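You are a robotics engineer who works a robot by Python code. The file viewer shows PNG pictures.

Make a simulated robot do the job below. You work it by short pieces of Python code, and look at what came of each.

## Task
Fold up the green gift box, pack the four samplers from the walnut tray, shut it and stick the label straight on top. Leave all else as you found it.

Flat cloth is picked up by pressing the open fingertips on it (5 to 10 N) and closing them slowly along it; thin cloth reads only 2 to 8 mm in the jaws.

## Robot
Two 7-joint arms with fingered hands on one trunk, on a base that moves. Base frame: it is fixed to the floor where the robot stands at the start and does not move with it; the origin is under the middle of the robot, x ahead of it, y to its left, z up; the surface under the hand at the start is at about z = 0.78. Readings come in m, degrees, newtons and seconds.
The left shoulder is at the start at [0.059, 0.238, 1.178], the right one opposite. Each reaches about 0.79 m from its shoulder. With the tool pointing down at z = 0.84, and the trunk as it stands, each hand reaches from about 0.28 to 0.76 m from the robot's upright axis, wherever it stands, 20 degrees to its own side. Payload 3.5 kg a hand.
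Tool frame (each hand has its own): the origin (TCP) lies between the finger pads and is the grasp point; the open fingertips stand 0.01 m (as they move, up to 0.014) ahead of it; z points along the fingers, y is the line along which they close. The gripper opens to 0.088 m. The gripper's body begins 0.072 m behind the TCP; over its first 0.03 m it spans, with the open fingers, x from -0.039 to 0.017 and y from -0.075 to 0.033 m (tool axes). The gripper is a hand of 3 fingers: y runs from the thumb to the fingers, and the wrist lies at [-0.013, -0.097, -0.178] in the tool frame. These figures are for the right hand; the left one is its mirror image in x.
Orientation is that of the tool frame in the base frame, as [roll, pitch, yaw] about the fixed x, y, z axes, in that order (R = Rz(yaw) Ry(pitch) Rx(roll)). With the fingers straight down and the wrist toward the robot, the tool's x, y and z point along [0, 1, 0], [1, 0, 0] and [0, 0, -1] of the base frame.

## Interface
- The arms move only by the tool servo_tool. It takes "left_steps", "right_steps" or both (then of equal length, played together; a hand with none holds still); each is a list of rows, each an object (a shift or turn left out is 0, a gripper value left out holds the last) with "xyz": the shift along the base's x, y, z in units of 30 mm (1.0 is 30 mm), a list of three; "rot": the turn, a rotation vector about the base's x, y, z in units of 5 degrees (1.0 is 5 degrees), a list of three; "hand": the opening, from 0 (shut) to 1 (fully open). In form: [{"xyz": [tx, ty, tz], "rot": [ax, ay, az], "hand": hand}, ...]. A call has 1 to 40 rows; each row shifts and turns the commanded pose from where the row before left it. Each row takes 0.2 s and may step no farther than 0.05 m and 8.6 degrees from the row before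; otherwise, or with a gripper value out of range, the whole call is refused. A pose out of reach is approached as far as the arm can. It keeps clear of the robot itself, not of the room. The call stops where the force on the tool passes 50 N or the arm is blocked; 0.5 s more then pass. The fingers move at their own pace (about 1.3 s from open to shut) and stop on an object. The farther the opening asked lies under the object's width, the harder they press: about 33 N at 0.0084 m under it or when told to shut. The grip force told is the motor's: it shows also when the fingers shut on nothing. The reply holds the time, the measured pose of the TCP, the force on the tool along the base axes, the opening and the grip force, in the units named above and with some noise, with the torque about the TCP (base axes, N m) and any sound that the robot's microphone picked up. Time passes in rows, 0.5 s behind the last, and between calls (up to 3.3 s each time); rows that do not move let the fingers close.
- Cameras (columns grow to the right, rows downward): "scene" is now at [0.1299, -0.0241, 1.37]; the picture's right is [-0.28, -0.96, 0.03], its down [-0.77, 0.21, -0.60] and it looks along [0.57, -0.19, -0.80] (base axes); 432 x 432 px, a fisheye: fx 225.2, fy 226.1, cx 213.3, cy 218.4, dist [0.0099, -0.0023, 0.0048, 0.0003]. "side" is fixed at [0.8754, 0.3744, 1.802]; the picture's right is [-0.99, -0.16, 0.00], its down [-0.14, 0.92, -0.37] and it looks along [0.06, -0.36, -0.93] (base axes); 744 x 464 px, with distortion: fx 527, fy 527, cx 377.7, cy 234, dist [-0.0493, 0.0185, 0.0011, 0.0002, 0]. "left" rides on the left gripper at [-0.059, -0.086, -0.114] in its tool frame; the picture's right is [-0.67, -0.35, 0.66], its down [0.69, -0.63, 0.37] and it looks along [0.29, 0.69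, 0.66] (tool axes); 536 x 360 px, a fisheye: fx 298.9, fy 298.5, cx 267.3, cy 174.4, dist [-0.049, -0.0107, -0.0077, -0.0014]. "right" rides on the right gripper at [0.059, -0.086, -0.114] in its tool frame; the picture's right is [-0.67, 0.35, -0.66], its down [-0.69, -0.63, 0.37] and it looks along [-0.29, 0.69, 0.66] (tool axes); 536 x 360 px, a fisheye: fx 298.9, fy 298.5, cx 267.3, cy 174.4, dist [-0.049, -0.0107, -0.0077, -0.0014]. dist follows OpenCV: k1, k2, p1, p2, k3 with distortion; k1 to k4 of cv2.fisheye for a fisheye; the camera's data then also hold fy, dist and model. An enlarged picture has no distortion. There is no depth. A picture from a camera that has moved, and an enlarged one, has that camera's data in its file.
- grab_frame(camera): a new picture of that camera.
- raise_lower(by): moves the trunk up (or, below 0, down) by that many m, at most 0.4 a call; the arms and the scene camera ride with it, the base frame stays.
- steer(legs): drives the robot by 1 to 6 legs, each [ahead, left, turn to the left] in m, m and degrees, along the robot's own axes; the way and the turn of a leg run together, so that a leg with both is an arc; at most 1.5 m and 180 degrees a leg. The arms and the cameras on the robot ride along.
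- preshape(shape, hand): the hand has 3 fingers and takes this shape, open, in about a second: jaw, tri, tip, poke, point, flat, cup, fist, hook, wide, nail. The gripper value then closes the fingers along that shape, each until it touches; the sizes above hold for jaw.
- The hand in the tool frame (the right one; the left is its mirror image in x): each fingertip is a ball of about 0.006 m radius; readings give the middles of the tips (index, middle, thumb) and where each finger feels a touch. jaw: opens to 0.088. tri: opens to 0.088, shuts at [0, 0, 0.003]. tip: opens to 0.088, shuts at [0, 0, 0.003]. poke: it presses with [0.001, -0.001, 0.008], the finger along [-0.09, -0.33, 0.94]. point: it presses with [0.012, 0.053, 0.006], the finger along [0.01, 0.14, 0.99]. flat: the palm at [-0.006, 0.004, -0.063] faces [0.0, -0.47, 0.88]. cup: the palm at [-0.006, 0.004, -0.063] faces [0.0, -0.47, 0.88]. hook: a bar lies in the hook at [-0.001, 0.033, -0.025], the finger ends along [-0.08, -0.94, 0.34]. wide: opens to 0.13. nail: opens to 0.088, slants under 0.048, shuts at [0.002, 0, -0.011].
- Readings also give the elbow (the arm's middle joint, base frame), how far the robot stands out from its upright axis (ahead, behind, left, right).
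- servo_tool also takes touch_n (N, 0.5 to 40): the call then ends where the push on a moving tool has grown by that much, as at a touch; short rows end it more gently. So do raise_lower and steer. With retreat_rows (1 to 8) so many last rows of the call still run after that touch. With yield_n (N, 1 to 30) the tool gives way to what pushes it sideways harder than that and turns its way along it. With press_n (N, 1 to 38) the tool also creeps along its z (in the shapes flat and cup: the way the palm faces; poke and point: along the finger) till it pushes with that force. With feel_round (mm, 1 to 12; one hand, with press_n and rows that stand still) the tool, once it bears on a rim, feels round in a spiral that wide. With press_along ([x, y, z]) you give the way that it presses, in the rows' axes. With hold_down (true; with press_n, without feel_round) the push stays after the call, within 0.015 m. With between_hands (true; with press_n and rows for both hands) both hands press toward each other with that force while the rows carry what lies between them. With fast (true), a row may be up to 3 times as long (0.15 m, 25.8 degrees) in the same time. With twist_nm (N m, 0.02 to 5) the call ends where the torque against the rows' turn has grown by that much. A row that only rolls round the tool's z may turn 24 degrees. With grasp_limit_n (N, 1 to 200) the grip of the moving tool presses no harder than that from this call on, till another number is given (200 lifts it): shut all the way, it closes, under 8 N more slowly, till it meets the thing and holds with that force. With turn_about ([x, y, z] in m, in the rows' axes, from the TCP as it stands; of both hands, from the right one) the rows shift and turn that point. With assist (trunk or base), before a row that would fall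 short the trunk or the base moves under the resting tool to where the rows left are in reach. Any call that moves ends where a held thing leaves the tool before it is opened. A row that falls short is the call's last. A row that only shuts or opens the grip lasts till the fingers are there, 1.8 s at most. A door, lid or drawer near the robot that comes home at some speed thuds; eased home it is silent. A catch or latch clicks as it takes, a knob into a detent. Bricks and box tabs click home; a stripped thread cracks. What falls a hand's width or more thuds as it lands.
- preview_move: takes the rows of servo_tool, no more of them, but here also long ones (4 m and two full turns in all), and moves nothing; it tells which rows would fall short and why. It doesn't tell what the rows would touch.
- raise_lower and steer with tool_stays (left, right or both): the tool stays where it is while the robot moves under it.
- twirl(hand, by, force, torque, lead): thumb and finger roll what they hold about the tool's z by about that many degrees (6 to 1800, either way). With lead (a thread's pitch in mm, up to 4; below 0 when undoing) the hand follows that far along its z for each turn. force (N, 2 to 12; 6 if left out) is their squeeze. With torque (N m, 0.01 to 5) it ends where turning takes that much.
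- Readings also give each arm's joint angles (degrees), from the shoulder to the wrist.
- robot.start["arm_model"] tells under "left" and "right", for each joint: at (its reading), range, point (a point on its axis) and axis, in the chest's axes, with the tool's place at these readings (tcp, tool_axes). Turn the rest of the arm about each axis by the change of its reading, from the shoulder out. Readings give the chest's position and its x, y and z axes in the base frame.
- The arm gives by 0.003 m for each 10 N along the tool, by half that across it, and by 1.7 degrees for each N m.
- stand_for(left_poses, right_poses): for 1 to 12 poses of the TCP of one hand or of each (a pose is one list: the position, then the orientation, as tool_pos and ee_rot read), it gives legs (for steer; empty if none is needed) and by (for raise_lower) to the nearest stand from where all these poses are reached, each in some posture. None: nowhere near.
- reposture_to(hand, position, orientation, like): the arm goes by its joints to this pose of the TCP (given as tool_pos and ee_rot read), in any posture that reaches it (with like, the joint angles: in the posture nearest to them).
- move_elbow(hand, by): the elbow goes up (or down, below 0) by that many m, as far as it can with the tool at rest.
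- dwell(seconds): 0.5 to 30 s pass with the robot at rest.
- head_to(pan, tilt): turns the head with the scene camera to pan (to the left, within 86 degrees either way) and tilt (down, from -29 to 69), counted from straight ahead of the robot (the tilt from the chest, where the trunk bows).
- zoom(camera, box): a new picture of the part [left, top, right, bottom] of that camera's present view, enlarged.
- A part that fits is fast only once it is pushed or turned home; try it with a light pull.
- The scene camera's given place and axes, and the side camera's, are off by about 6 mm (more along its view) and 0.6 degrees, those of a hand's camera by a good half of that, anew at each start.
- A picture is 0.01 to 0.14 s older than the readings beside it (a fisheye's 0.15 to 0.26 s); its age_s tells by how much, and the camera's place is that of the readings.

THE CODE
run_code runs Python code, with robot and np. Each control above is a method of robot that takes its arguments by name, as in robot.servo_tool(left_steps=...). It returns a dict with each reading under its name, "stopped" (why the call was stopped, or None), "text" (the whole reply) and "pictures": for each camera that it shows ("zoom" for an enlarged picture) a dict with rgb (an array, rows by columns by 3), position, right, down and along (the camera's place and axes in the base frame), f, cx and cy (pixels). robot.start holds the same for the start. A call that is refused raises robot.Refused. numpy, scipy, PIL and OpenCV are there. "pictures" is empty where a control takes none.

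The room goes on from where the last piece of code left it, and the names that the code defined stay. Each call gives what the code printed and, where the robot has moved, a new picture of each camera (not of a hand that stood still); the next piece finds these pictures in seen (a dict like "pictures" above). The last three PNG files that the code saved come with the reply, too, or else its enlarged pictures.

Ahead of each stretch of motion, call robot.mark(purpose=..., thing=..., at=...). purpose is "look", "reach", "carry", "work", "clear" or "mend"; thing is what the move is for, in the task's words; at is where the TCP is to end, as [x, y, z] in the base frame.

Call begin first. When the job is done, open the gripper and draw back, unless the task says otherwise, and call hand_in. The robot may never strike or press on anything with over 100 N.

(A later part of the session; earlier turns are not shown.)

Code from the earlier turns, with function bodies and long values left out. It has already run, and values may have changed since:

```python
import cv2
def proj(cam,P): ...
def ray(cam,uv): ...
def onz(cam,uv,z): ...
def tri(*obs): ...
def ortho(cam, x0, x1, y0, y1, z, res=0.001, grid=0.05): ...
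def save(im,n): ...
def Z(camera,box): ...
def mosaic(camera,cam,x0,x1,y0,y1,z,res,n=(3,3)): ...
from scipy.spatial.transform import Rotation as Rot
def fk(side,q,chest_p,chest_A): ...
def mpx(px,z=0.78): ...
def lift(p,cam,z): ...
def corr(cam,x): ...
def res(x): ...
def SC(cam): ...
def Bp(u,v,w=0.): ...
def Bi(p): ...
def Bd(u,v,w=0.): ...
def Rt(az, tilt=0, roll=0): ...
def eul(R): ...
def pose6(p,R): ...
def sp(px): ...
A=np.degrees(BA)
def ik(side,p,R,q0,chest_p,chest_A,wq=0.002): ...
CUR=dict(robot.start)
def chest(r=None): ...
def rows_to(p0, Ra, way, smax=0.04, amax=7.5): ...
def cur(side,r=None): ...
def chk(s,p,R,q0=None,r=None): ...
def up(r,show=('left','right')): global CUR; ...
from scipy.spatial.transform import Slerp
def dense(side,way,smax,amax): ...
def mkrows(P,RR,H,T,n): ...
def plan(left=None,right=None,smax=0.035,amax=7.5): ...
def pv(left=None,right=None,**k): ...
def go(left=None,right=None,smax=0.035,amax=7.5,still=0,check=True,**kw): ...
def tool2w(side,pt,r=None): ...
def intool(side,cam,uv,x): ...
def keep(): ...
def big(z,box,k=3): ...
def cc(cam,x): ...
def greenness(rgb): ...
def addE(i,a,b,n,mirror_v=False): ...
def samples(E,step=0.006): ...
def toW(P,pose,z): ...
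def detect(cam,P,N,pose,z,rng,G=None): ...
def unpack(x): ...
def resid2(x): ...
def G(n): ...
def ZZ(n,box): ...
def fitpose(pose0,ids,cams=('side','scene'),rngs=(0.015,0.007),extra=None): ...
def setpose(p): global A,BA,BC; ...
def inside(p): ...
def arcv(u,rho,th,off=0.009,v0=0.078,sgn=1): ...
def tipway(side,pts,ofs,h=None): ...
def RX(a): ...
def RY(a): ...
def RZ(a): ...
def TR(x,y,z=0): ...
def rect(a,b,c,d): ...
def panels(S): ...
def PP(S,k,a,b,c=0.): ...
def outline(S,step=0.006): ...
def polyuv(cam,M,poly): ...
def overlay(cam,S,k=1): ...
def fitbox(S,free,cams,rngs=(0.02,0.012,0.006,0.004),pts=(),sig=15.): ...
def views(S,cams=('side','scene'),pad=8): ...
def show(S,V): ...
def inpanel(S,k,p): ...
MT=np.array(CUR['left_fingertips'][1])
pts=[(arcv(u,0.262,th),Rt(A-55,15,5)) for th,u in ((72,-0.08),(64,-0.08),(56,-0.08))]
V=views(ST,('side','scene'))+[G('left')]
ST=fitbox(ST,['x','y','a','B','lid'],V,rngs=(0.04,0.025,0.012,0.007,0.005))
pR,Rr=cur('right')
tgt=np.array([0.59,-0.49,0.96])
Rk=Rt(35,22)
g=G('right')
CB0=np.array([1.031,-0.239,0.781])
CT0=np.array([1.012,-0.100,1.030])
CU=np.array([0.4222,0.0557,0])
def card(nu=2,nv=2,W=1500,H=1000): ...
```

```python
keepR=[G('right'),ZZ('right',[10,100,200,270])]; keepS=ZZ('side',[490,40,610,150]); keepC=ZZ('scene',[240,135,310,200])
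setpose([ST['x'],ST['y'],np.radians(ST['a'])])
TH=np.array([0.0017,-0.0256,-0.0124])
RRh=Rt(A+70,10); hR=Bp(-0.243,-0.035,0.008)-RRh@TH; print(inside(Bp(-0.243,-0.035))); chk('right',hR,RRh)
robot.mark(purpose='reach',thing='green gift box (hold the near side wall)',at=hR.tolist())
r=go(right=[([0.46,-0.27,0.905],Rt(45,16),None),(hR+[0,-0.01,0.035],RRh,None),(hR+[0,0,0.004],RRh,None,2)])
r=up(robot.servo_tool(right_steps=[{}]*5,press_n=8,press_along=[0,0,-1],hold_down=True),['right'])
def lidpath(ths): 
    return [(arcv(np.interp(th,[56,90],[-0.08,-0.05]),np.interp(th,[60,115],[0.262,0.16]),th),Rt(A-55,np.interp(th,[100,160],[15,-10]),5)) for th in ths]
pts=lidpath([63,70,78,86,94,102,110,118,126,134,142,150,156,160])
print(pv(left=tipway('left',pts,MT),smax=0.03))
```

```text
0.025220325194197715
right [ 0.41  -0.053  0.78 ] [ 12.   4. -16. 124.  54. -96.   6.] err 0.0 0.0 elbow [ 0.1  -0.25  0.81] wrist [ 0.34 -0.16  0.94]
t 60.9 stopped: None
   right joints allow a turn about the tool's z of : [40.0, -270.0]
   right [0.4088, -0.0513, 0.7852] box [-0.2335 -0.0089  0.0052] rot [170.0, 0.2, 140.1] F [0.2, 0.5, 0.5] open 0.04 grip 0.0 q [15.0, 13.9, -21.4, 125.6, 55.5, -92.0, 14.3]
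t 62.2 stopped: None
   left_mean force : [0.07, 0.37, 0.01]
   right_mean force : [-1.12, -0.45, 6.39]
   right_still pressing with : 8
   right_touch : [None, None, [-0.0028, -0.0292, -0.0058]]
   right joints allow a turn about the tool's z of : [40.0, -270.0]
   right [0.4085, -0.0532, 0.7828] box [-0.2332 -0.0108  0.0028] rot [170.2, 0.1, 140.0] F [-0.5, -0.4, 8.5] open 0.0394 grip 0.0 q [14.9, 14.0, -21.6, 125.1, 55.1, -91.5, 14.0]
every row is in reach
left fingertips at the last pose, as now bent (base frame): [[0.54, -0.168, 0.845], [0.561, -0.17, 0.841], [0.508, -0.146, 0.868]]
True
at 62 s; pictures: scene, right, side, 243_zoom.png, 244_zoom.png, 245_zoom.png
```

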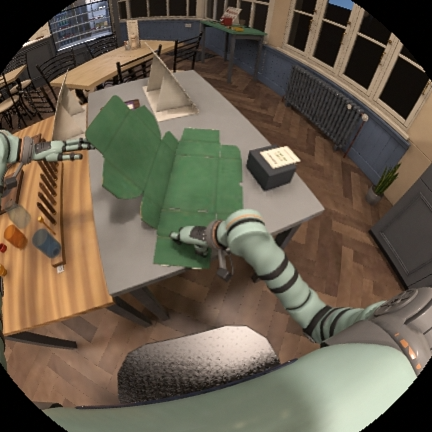

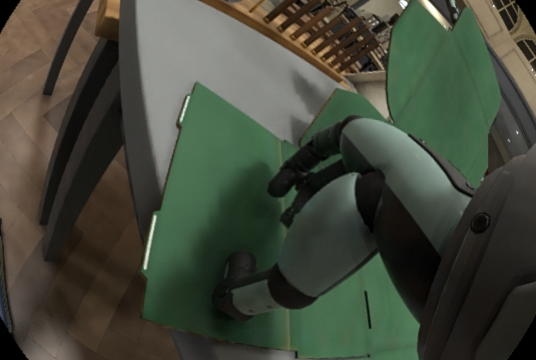

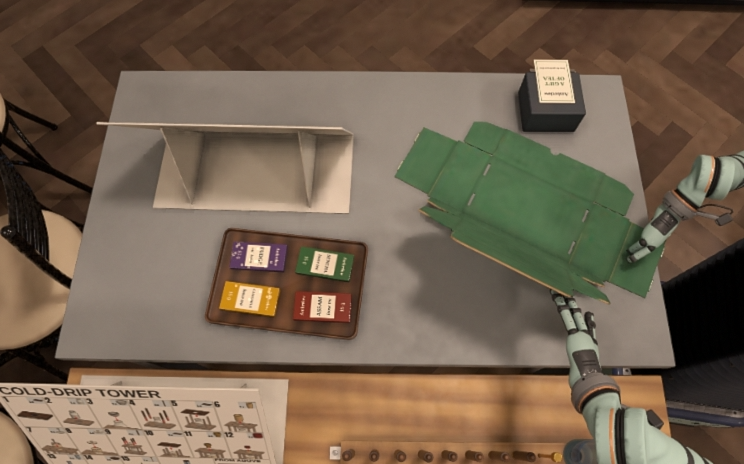

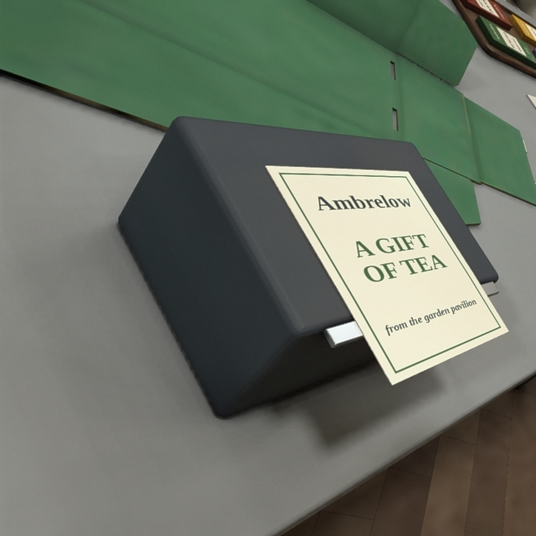

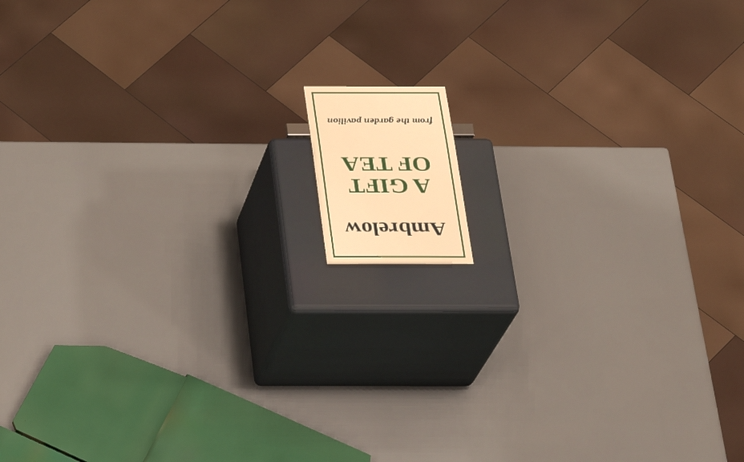

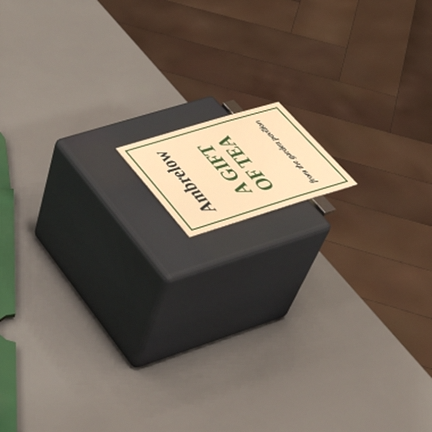

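```python
LAB=[tri((keepR[1],a),(keepS,b),(keepC,c)) for a,b,c in [((265,166),(473,264),(191,237)),((408,171),(327,264),(116,148)),((510,332),(304,86),(279,101)),((392,385),(445,86),(357,183))]]
for p,e in LAB: print(p.round(4),np.round(e,4))
robot.mark(purpose='work',thing='green gift box (crease the back wall)',at=(pts[-1][0]-pts[-1][1]@MT).tolist())
r=go(left=tipway('left',pts[:-3],MT),smax=0.03)
ST.update(B=138,lid=5,tuck=0); V=views(ST,('side','scene'))
ST=fitbox(ST,['x','y','a','B','lid'],V,rngs=(0.025,0.012,0.007,0.005)); show(ST,V)
```

```text
[ 0.5599 -0.3496  0.8577] [0.0019 0.0022 0.0028]
[ 0.6351 -0.338   0.8578] [0.0016 0.002  0.0024]
[ 0.6515 -0.451   0.8578] [0.0014 0.0021 0.0025]
[ 0.5764 -0.4615  0.8581] [0.0014 0.0018 0.0025]
t 64.7 stopped: None
   left_touch : [[-0.0104, 0.0801, -0.0112], None, None]
   right_still pressing with : 8
   right_touch : [None, None, [-0.0024, -0.0288, -0.0046]]
   left joints allow a turn about the tool's z of : [70.0, -110.0]
   left [0.54, -0.0592, 0.8701] box [-0.1076  0.0288  0.0901] rot [-177.3, -5.0, 14.8] F [0.3, 1.9, 1.1] open 0.0807 grip 0.1 q [66.6, 15.9, -37.6, 82.3, 83.3, -93.3, 9.2]
{'x': 0.6302, 'y': -0.1308, 'a': -21.7, 'B': 141.7, 'lid': 2.1} sd [0.  0.  0.  2.4 3.3] n 429 med 0.82
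at 65 s; pictures: scene, left, side, v0.png, v1.png
```

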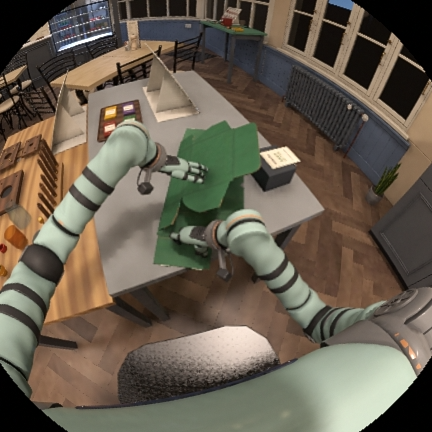

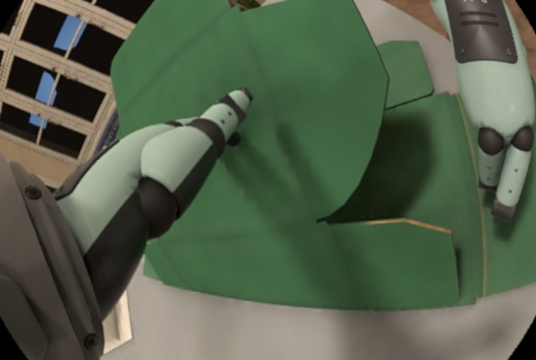

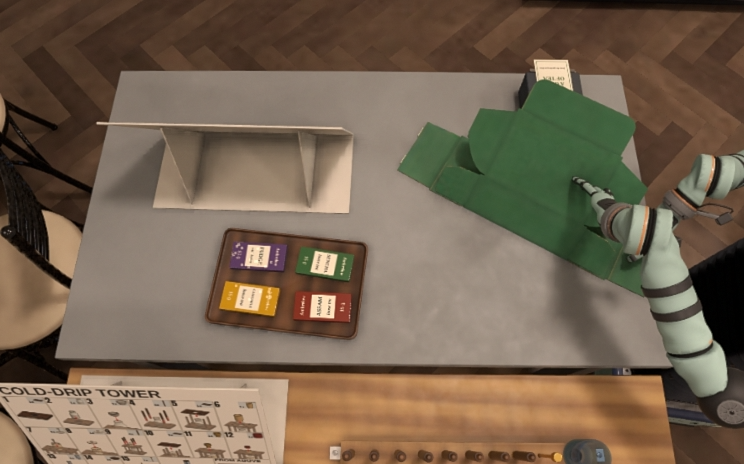

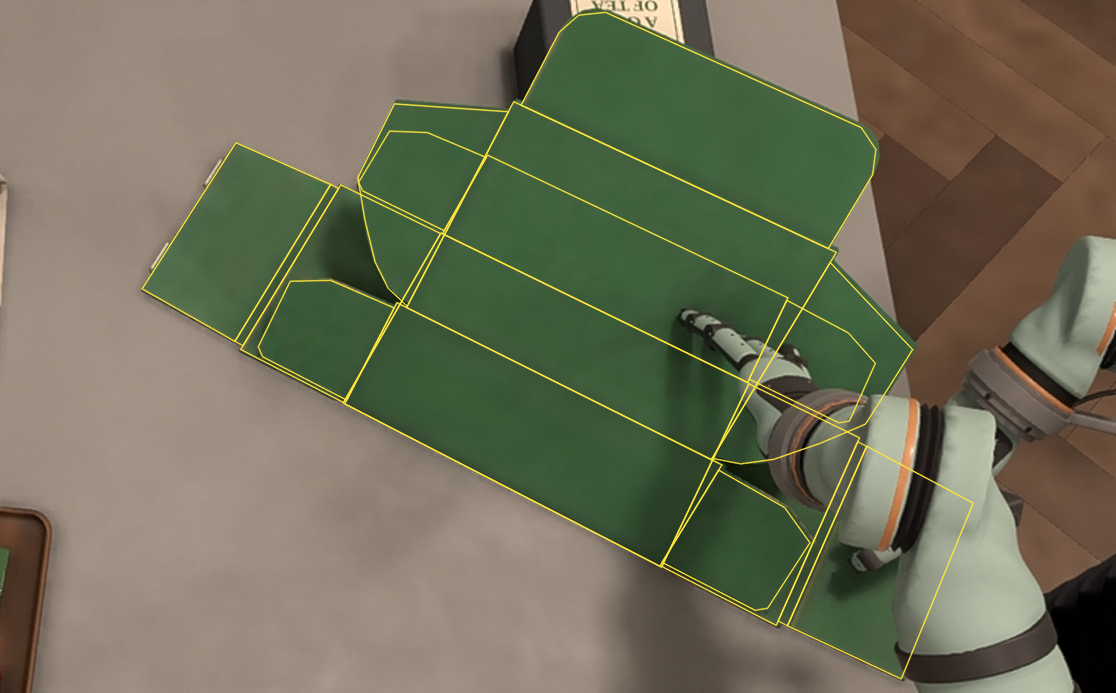

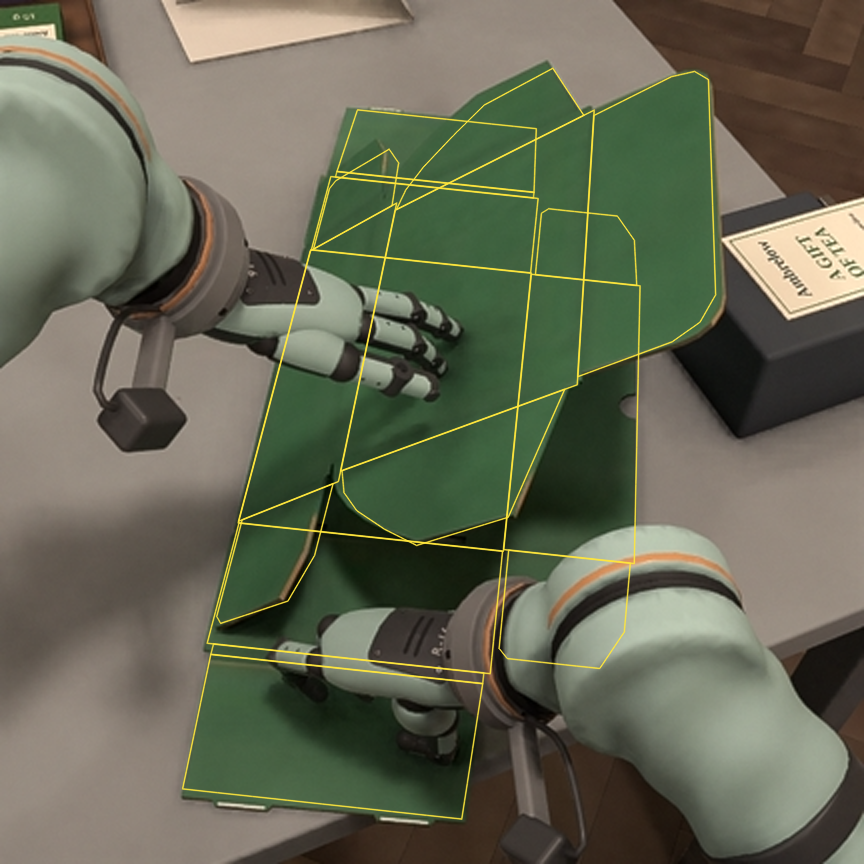

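```python
zl=ZZ('left',[290,170,500,330]); zr=G('right'); 
V=views(ST,('side','scene'))+[G('left'),zr]
ST=fitbox({**ST,'B':135,'lid':10},['x','y','a','B','lid','rx','ry','z'],V,rngs=(0.01,0.007,0.005)); save(overlay(zl,ST,2),'a.png'); save(overlay(zr,ST,2),'b.png'); save(overlay(V[1],ST,2),'c.png')
r=up(robot.dwell(seconds=1.0))
```

```text
{'x': 0.6303, 'y': -0.128, 'a': -21.1, 'B': 138.4, 'lid': 7.5, 'rx': 1.1, 'ry': -0.8, 'z': 0.0046} sd [0.  0.  0.  0.5 0.7 0.2 0.  0. ] n 712 med 0.82
t 65.7 stopped: None
   left_mean force : [0.93, 1.44, 0.96]
   left_touch : [[-0.0129, 0.0806, -0.015], None, None]
   right_mean force : [0.12, -0.55, 7.97]
   right_still pressing with : 8
   right_touch : [None, None, [-0.0027, -0.0304, -0.0047]]
   left [0.5397, -0.0596, 0.8699] box [-0.1078  0.0284  0.0899] rot [-177.3, -4.9, 14.8] F [0.8, 1.8, 0.6] open 0.0 grip 0.0 q [66.5, 15.9, -37.6, 82.4, 83.3, -93.2, 9.2]
   right [0.4092, -0.0535, 0.7823] box [-0.2324 -0.0108  0.0023] rot [170.2, 0.1, 140.0] F [0.2, -1.0, 7.2] open 0.0403 grip 0.0 q [14.9, 14.1, -21.7, 124.8, 55.1, -91.3, 13.8]
at 66 s; pictures: scene, left, side, a.png, b.png, c.png
```

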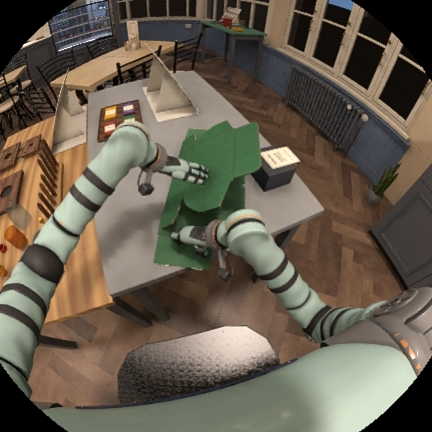

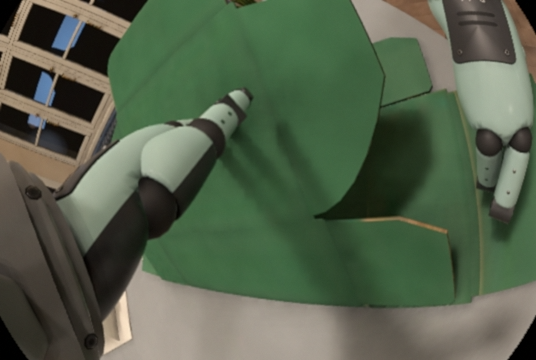

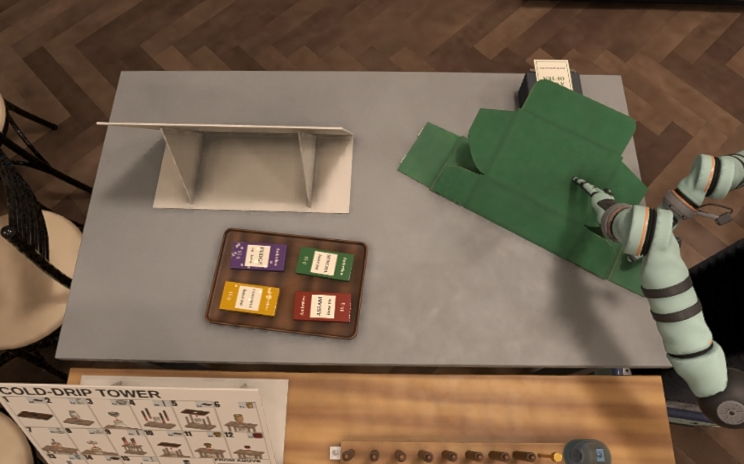

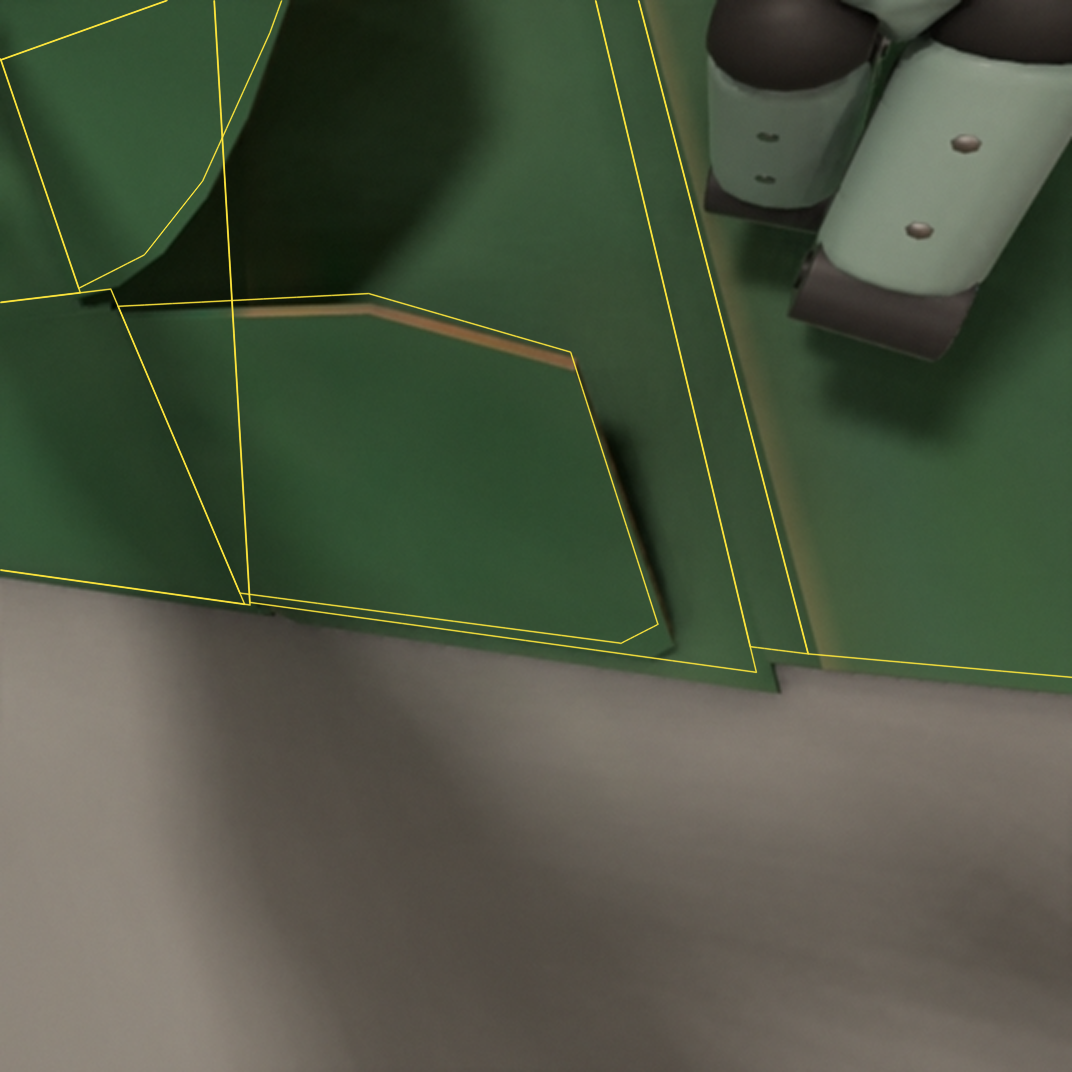

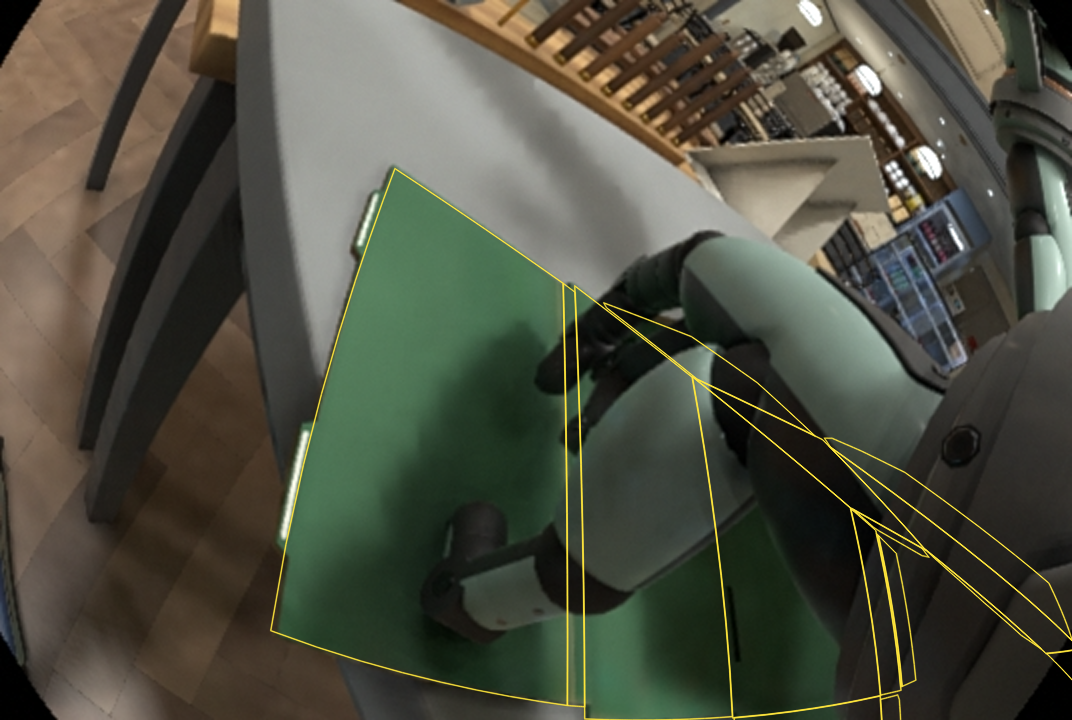

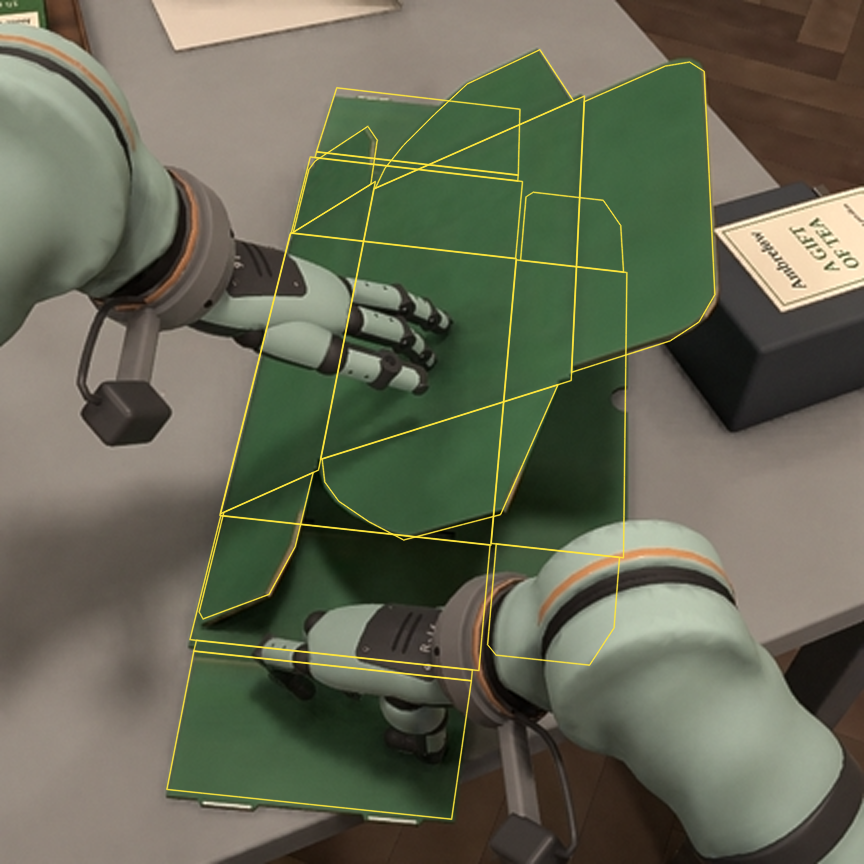

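```python
ST.update(rx=0,ry=0,z=0,B=137,lid=8); V=views(ST,('side','scene'))+[G('right')]
ST=fitbox(ST,['x','y','a'],V,rngs=(0.008,0.005)); setpose([ST['x'],ST['y'],np.radians(ST['a'])])
print(Bi(tool2w('left',MT)))
pts=[(arcv(-0.05,rho,th),Rt(A-54,t,3)) for th,rho,t in [(147,0.138,-5),(153,0.118,-8)]]
r=go(left=tipway('left',pts,MT),smax=0.012,still=3)
ST.update(B=150,lid=6); V=views(ST,('side','scene'))+[G('left')]
ST=fitbox(ST,['x','y','a','B','lid'],V,rngs=(0.02,0.012,0.007,0.005)); show(ST,V[1:])
```

```text
{'x': 0.6295, 'y': -0.1315, 'a': -21.7} sd [0. 0. 0.] n 500 med 0.87
[-0.05062036 -0.03345001  0.10413934]
t 67.4 stopped: None
   left_mean force : [-0.29, -1.42, 5.29]
   left_touch : [[-0.0101, 0.0812, -0.0148], [0.0091, 0.0923, -0.0146], None]
   right_mean force : [0.53, -2.96, 7.78]
   right_still pressing with : 8
   right_touch : [None, None, [-0.0004, -0.0292, -0.0047]]
   left joints allow a turn about the tool's z of : [50.0, -110.0]
   left [0.5424, -0.0515, 0.8416] box [-0.1105  0.0421  0.0616] rot [-173.1, -2.9, 14.3] F [-0.9, -2.6, 5.5] open 0.0806 grip 0.1 q [66.9, 14.7, -39.2, 76.1, 84.4, -93.7, 6.4]
{'x': 0.6301, 'y': -0.131, 'a': -21.7, 'B': 144.1, 'lid': 19.7} sd [0.  0.  0.  0.5 0.6] n 624 med 0.67
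at 67 s; pictures: scene, left, side, v0.png, v1.png
```

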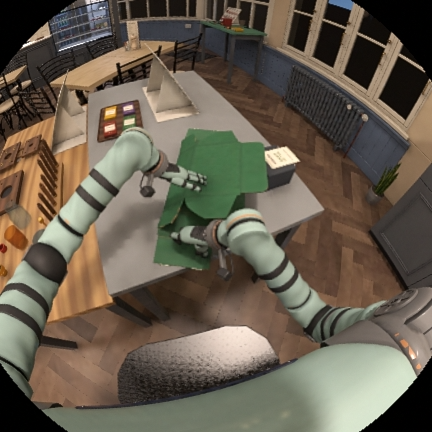

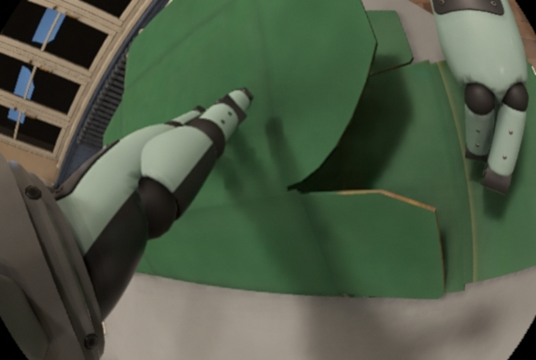

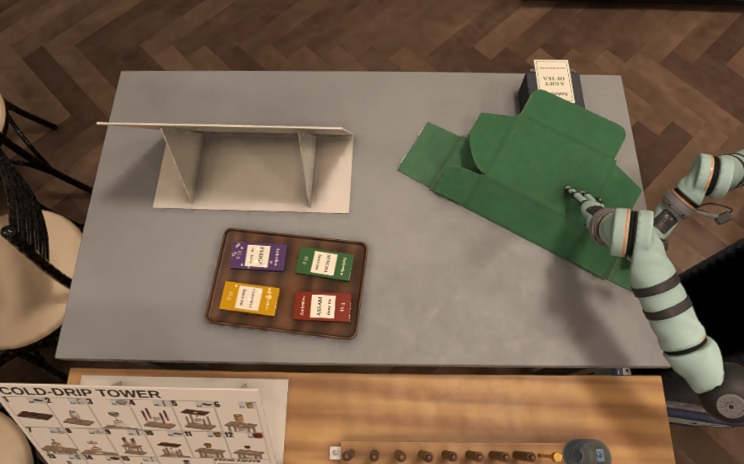

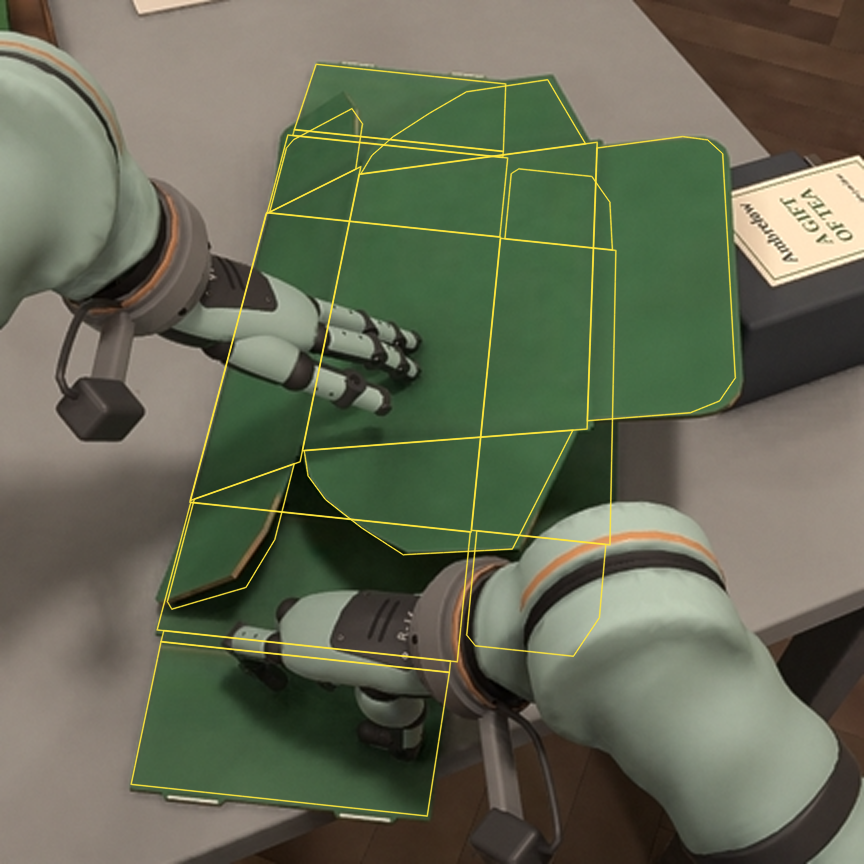

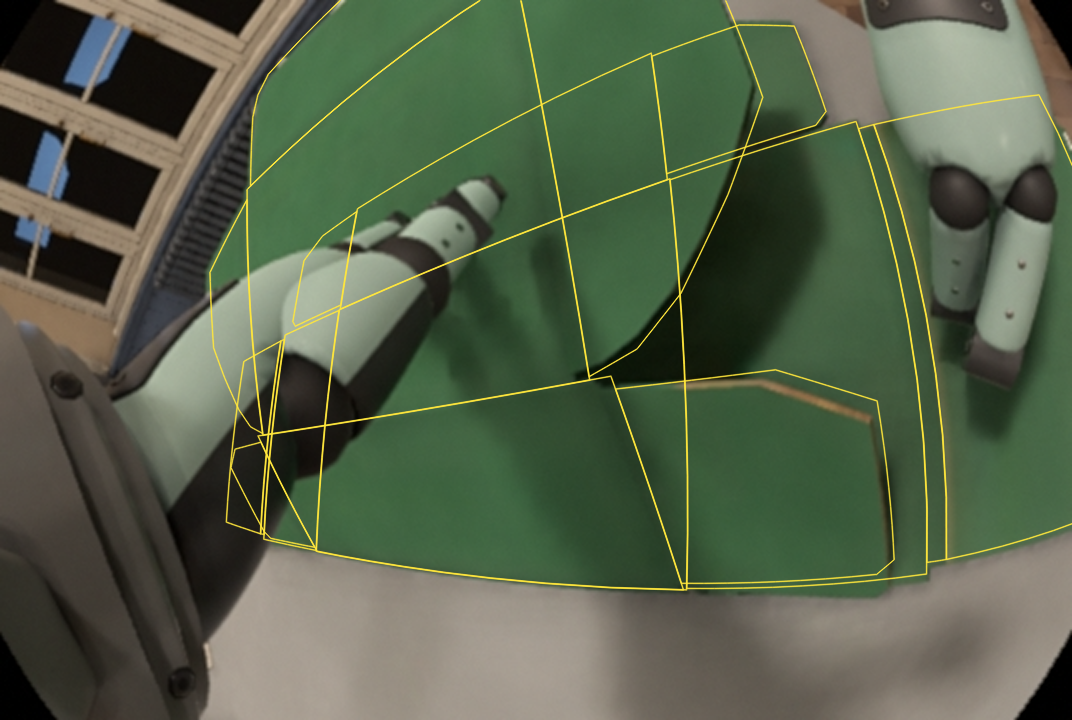

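```python
pts=[(arcv(-0.05,rho,th),Rt(A-54,t,3)) for th,rho,t in [(146,0.125,-5),(136,0.135,0),(124,0.145,6),(112,0.155,12),(100,0.165,15),(90,0.175,15),(80,0.185,15),(72,0.195,15)]]
robot.mark(purpose='clear',thing='green gift box (back wall and lid)',at=(pts[-1][0]-pts[-1][1]@MT).tolist())
r=go(left=tipway('left',pts,MT),smax=0.025,still=3)
ST.update(B=76,lid=5); V=views(ST,('side','scene'))+[G('left'),G('right')]
ST=fitbox(ST,['x','y','a','B','lid'],V,rngs=(0.035,0.02,0.012,0.007,0.005)); show(ST,V[:2])
for t in CUR['left_fingertips']: print(inpanel(ST,'lid',tool2w('left',t)).round(4))
```

```text
t 70.8 stopped: None
   left_mean force : [0.07, 0.07, -0.03]
   right_mean force : [-1.46, -1.17, 7.87]
   right_still pressing with : 8
   right_touch : [None, None, [-0.0009, -0.0285, -0.0046]]
   left joints allow a turn about the tool's z of : [60.0, -170.0]
   left [0.6116, 0.1043, 0.919] box [-0.1038  0.2125  0.139 ] rot [166.1, -2.8, 14.2] F [-0.2, -0.4, 0.1] open 0.0 grip 0.1 q [60.7, 31.6, -17.4, 75.3, 107.6, -92.5, -19.4]
{'x': 0.6298, 'y': -0.1312, 'a': -21.8, 'B': 72.0, 'lid': 7.2} sd [0.  0.  0.  0.2 0.2] n 856 med 0.79
[-0.0708  0.1087 -0.0236]
[-0.0499  0.108  -0.0282]
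[-0.1119  0.1201 -0.0364]
at 71 s; pictures: scene, left, side, v0.png, v1.png
```

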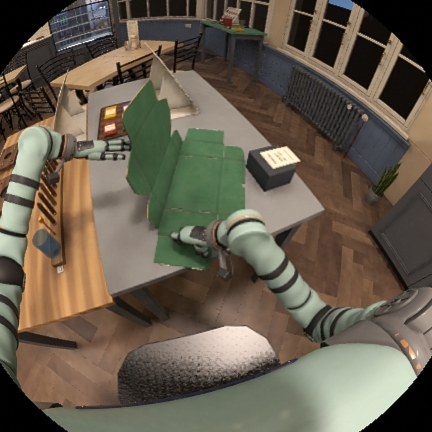

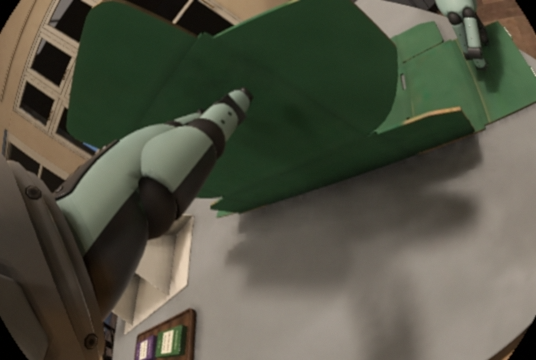

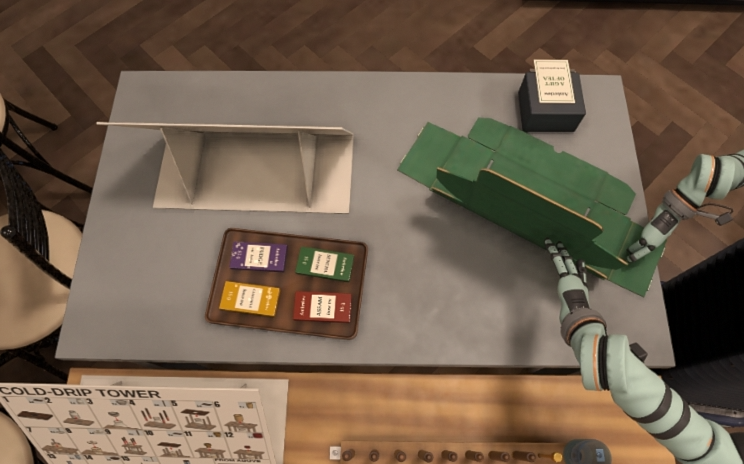

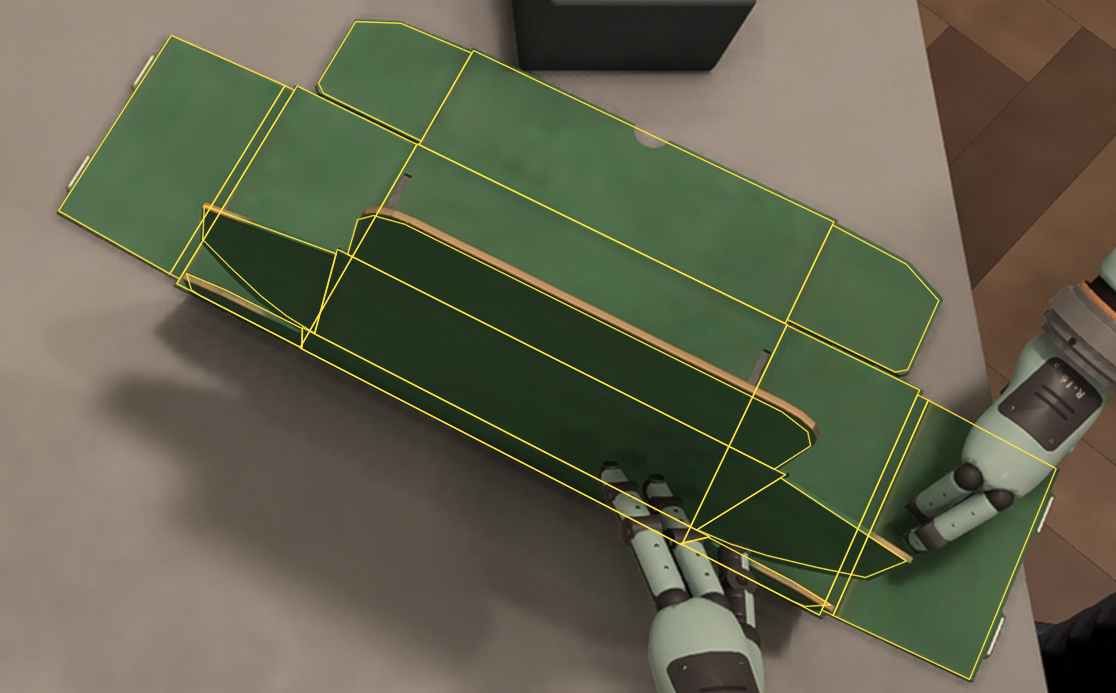

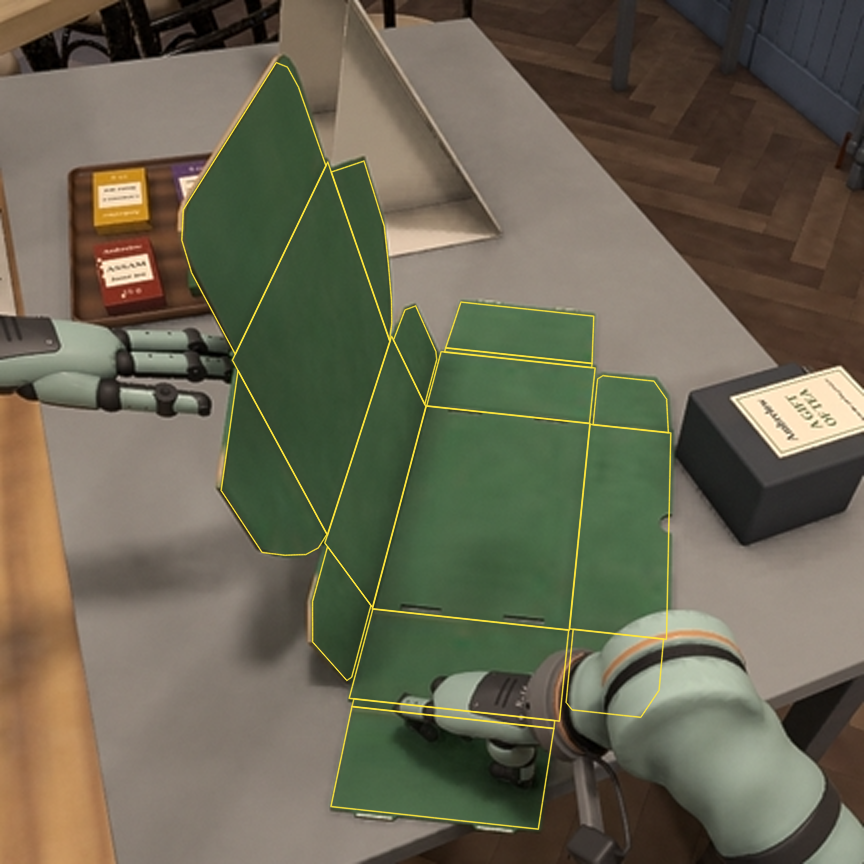

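```python
def Ryz(y,z):
    y=np.array(y,float);y/=np.linalg.norm(y); z=np.array(z,float); z=z-y*(z@y); z/=np.linalg.norm(z); return np.stack([np.cross(y,z),y,z],1)
def earpinch(S):
    T=panels(S)['eBL'][0]; ux,hx,nx=T[:3,0],T[:3,1],T[:3,2]
    return PP(S,'eBL',-0.052,0.046),Ryz(nx,-hx*np.cos(np.radians(42))+ux*np.sin(np.radians(42)))
setpose([ST['x'],ST['y'],np.radians(ST['a'])])
pE,RE=earpinch(ST); chk('left',pE,RE)
S2={**ST,'x':0.524,'y':-0.018,'a':-33}; pE2,RE2=earpinch(S2); chk('left',pE2,RE2)
print(inside(PP(S2,'F',-0.108,-0.064)),PP(S2,'iL',-0.077,-0.07),inside(PP(S2,'base',-0.119,-0.078)))
Rf=Rt(78,28); th2=PP(S2,'F',-0.108,-0.069)+[0,0,-0.009]; chk('right',th2-Rf@TH,Rf)
camL=np.array([-0.059,-0.086,-0.114]); camR=np.array([0.059,-0.086,-0.114])
print(pE+RE@camL,pE2+RE2@camL,th2-Rf@TH+Rf@camR)
pL,Rl=cur('left'); pR,Rr=cur('right')
wl=[(pL+Bd(-0.07,0.0,0.0),Rot.from_matrix(Rl).as_matrix(),None),(pE-RE[:,2]*0.07,RE,None)]
wr=[(pR+[0,-0.015,0.03],None,None),(th2-Rf@TH+[-0.008,-0.035,0.05],Rf,None)]
pv(left=wl,right=wr); pv(right=wr+[(th2-Rf@TH+[-0.004,-0.02,0],Rf,None),(th2-Rf@TH,Rf,None)])
```

```text
left [0.506 0.017 0.825] [ 31.  17. -16.  99.  95. -76. -72.] err 0.0 0.0 elbow [0.21 0.31 0.84] wrist [0.46 0.18 0.93]
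left [0.432 0.152 0.825] [  18.   25.    2.  107.  125. -106.  -74.] err 0.0 0.0 elbow [0.14 0.36 0.84] wrist [0.41 0.32 0.93]
-0.0100666840867488 [0.2482799 0.0775893 0.7808   ] 0.023063151084297573
right [ 0.361 -0.055  0.773] [  6.  14. -11. 118.  93. -86. -32.] err 0.0 0.0 elbow [ 0.07 -0.31  0.81] wrist [ 0.34 -0.22  0.88]
[0.43046665 0.15082254 0.84108302] [0.38337407 0.29741552 0.84108302] [ 0.27630881 -0.16937085  0.83315139]
every row is in reach
left fingertips at the last pose, as now bent (base frame): [[0.421, -0.014, 0.908], [0.436, -0.025, 0.92], [0.405, 0.025, 0.896]]
right fingertips at the last pose, as now bent (base frame): [[0.357, -0.073, 0.84], [0.356, -0.112, 0.852], [0.347, -0.118, 0.816]]
every row is in reach
right fingertips at the last pose, as now bent (base frame): [[0.365, -0.038, 0.79], [0.364, -0.077, 0.802], [0.355, -0.083, 0.766]]
at 71 s; pictures: scene, side
```

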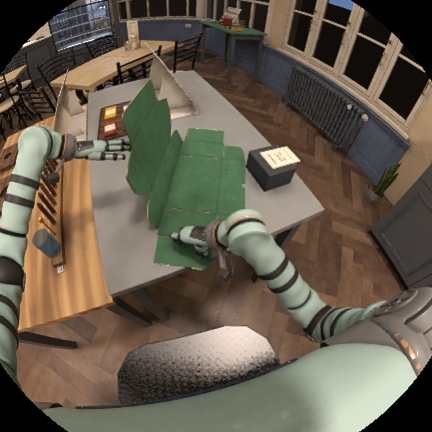

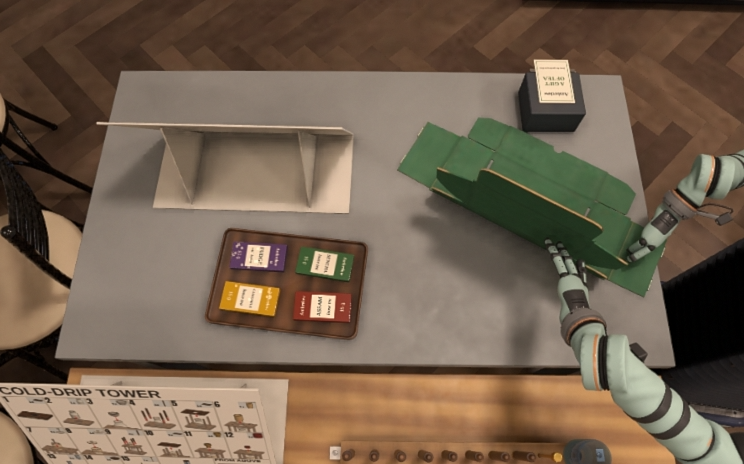

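```python
def spheres(side,shape,o):
    L=[]
    def cap(n,a,b,ra,rb,k=4):
        for t in np.linspace(0,1,k): L.append((n,np.array(a,float)*(1-t)+np.array(b,float)*t,ra*(1-t)+rb*t))
    cap('palm',(-0.004,0.008,-0.068),(-0.012,-0.035,-0.112),0.019,0.024); cap('wrist',(-0.013,-0.052,-0.131),(-0.013,-0.097,-0.178),0.036,0.048,3)
    cap('cam',(0.062,-0.092,-0.122),(0.03,-0.07,-0.135),0.021,0.01,3)
    def finger(n,x0,x,pip,dip,tip):
        cap(n,(x0,0.019,-0.056),(x,*pip),0.011,0.009); cap(n,(x,*pip),(x,*dip),0.009,0.008,3); cap(n+'tip',(x,*dip),(x,*tip),0.008,0.0068,3)
    def thumb(mcp,ip,tip):
        cap('thumb',(0,-0.03,-0.085),mcp,0.016,0.012); cap('thumb',mcp,ip,0.011,0.008); cap('thumbtip',ip,tip,0.008,0.0068,3)
    h=o/2+0.0055
    if shape=='jaw':
        pip=(0.03+0.25*o,-0.024-0.1*o); finger('index',0.008,0.005,pip,(h+0.006,-0.014),(h,0.003)); finger('middle',-0.012,-0.009,pip,(h+0.006,-0.014),(h,0.003))
        thumb((0,-0.036-0.15*o,-0.05),(0,-h-0.008,-0.018),(0,-h,0.002))
    elif shape=='nail':
        finger('index',0.008,0.002,(h+0.024,-0.035),(h+0.017,-0.018),(h,-0.0105)); finger('middle',-0.012,-0.008,(0.035,-0.03),(0.012,-0.024),(-0.003,-0.038))
        thumb((0,-0.045,-0.055),(0,-h-0.02,-0.02),(0.0017,-h,-0.0124))
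    elif shape=='flat':
        finger('index',0.008,0.011,(0.052,-0.039),(0.069,-0.03),(0.083,-0.022)); finger('middle',-0.012,-0.009,(0.055,-0.037),(0.074,-0.027),(0.09,-0.0185))
        thumb((0.025,0.0,-0.068),(0.032,0.03,-0.05),(0.034,0.048,-0.039))
    N=[l[0] for l in L]; P=np.array([l[1] for l in L]); 
    if side=='left': P=P*[-1,1,1]
    return N,P,np.array([l[2] for l in L])
def polydist(Q,poly):
    q=np.array(poly,float); a=q; b=np.roll(q,-1,0); d=b-a
    t=np.clip(((Q[:,None,:2]-a)*d).sum(2)/(d*d).sum(1),0,1); e=np.linalg.norm(Q[:,None,:2]-(a+t[...,None]*d),axis=2).min(1)
    cr=d[None,:,0]*(Q[:,None,1]-a[None,:,1])-d[None,:,1]*(Q[:,None,0]-a[None,:,0]); ins=(cr>=-1e-12).all(1)|(cr<=1e-12).all(1)
    return np.hypot(np.where(ins,0,e),Q[:,2])
def boxdist(W,c,ang,half):
    q=(W-np.array(c))@Rot.from_euler('z',ang,degrees=True).as_matrix(); d=np.abs(q)-half
    return np.linalg.norm(np.maximum(d,0),axis=1)+np.minimum(d.max(1),0)
OBST={'table':((0.973,-0.085,0.7645),8.0,(0.601,0.341,0.015)),'table2':((0.93,0.62,0.72),8.0,(0.66,0.345,0.018)),'disp':((0.603,-0.365,0.818),8.4,(0.059,0.05,0.04)),'label':((0.606,-0.40,0.858),8.4,(0.038,0.057,0.002)),'glass':((0.507,0.355,0.79),0,(0.033,0.033,0.05)),'posts':((0.8,0.395,0.80),8,(0.23,0.012,0.05))}
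def clear(side,p,R,shape,o,S,lim=0.012):
    N,P,r=spheres(side,shape,o); W=p+P@R.T; out={}
    for k,(M,poly) in panels(S).items():
        d=polydist((W-M[:3,3])@M[:3,:3],poly)-r-0.0012
        for i in np.where(d<lim)[0]: out[(N[i],k)]=min(out.get((N[i],k),1),d[i])
    for k,(c,a,hf) in OBST.items():
        d=boxdist(W,c,a,np.array(hf))-r
        for i in np.where(d<lim)[0]: out[(N[i],k)]=min(out.get((N[i],k),1),d[i])
    return out
def sweep(side,way,shape,o,S,lim=0.012):
    P,RR,H,T=dense(side,way,0.006,2); ts=np.linspace(0,T[-1],int(T[-1])+2); rs=Slerp(T,Rot.from_matrix(np.array(RR)))(np.minimum(ts,T[-1])).as_matrix(); out={}
    for t,R in zip(ts,rs):
        for k,d in clear(side,np.array([np.interp(t,T,P[:,i]) for i in range(3)]),R,shape,o,S,lim).items():
            if d<out.get(k,(1,))[0]: out[k]=(d,np.interp(t,T,range(len(T))))
    print(side,{a+'/'+b:(round(d*1000),round(t,1)) for (a,b),(d,t) in out.items()})
def handgap(pl,Rl,sl,ol,pr,Rr,sr,orr):
    a,P,r=spheres('left',sl,ol); b,Q,s=spheres('right',sr,orr); D=np.linalg.norm((pl+P@Rl.T)[:,None]-(pr+Q@Rr.T)[None],axis=2)-r[:,None]-s[None]
    i,j=np.unravel_index(D.argmin(),D.shape); return a[i],b[j],round(D.min(),3)
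wl=[(Bp(-0.205,0.175,0.125),Slerp([0,1],Rot.from_matrix([Rl,RE]))(0.6).as_matrix(),0.5),(pE-RE[:,2]*0.055,RE,0.5),(pE-RE[:,2]*0.03,RE,0.5)]
sweep('left',wl+[(pE,RE,0.5)],'jaw',0.044,ST); sweep('right',wr,'nail',0.04,ST)
print(handgap(pE,RE,'jaw',0.044,*wr[-1][:2],'nail',0.04),handgap(pE2,RE2,'jaw',0.044,*wr[-1][:2],'nail',0.04))
robot.mark(purpose='reach',thing='green gift box (near back ear)',at=pE.tolist())
r=up(robot.preshape(shape='jaw',hand='left'),['left'])
r=go(left=wl,right=wr)
z1=ZZ('left',[150,100,400,340]); save(overlay(z1,ST,1.5),'a.png')
```

```text
left {}
right {'indextip/iL': (9, np.float64(0.0)), 'thumb/iL': (5, np.float64(0.0)), 'thumbtip/iL': (2, np.float64(0.0)), 'indextip/table': (11, np.float64(0.0)), 'thumb/table': (7, np.float64(0.0)), 'thumbtip/table': (4, np.float64(0.0))}
('index', 'middle', np.float64(0.112)) ('middle', 'index', np.float64(0.183))
t 71.7 stopped: None
   right_still pressing with : 8
   right_touch : [None, None, [-0.0028, -0.029, -0.0053]]
   left [0.6116, 0.1042, 0.919] box [-0.1042  0.2119  0.139 ] rot [166.1, -2.8, 14.2] F [0.8, 0.5, -0.2] open 0.0837 grip 0.1 q [60.7, 31.6, -17.3, 75.3, 107.6, -92.5, -19.5]
t 74.2 stopped: None
   left joints allow a turn about the tool's z of : [290.0, -60.0]
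   right joints allow a turn about the tool's z of : [70.0, -230.0]
   left [0.4922, 0.03, 0.8444] box [-0.1876  0.0986  0.0644] rot [156.3, -39.6, -6.0] F [-0.3, 0.2, -1.0] open 0.0436 grip 0.0 q [29.1, 18.7, -13.8, 106.6, 95.1, -79.7, -65.7]
   right [0.3526, -0.0898, 0.821] box [-0.2727 -0.0644  0.041 ] rot [151.6, -0.1, 167.8] F [0.1, 0.2, 0.4] open 0.0394 grip 0.2 q [7.0, 27.0, -9.6, 127.0, 100.2, -82.2, -24.4]
at 74 s; pictures: scene, right, left, side, a.png
```

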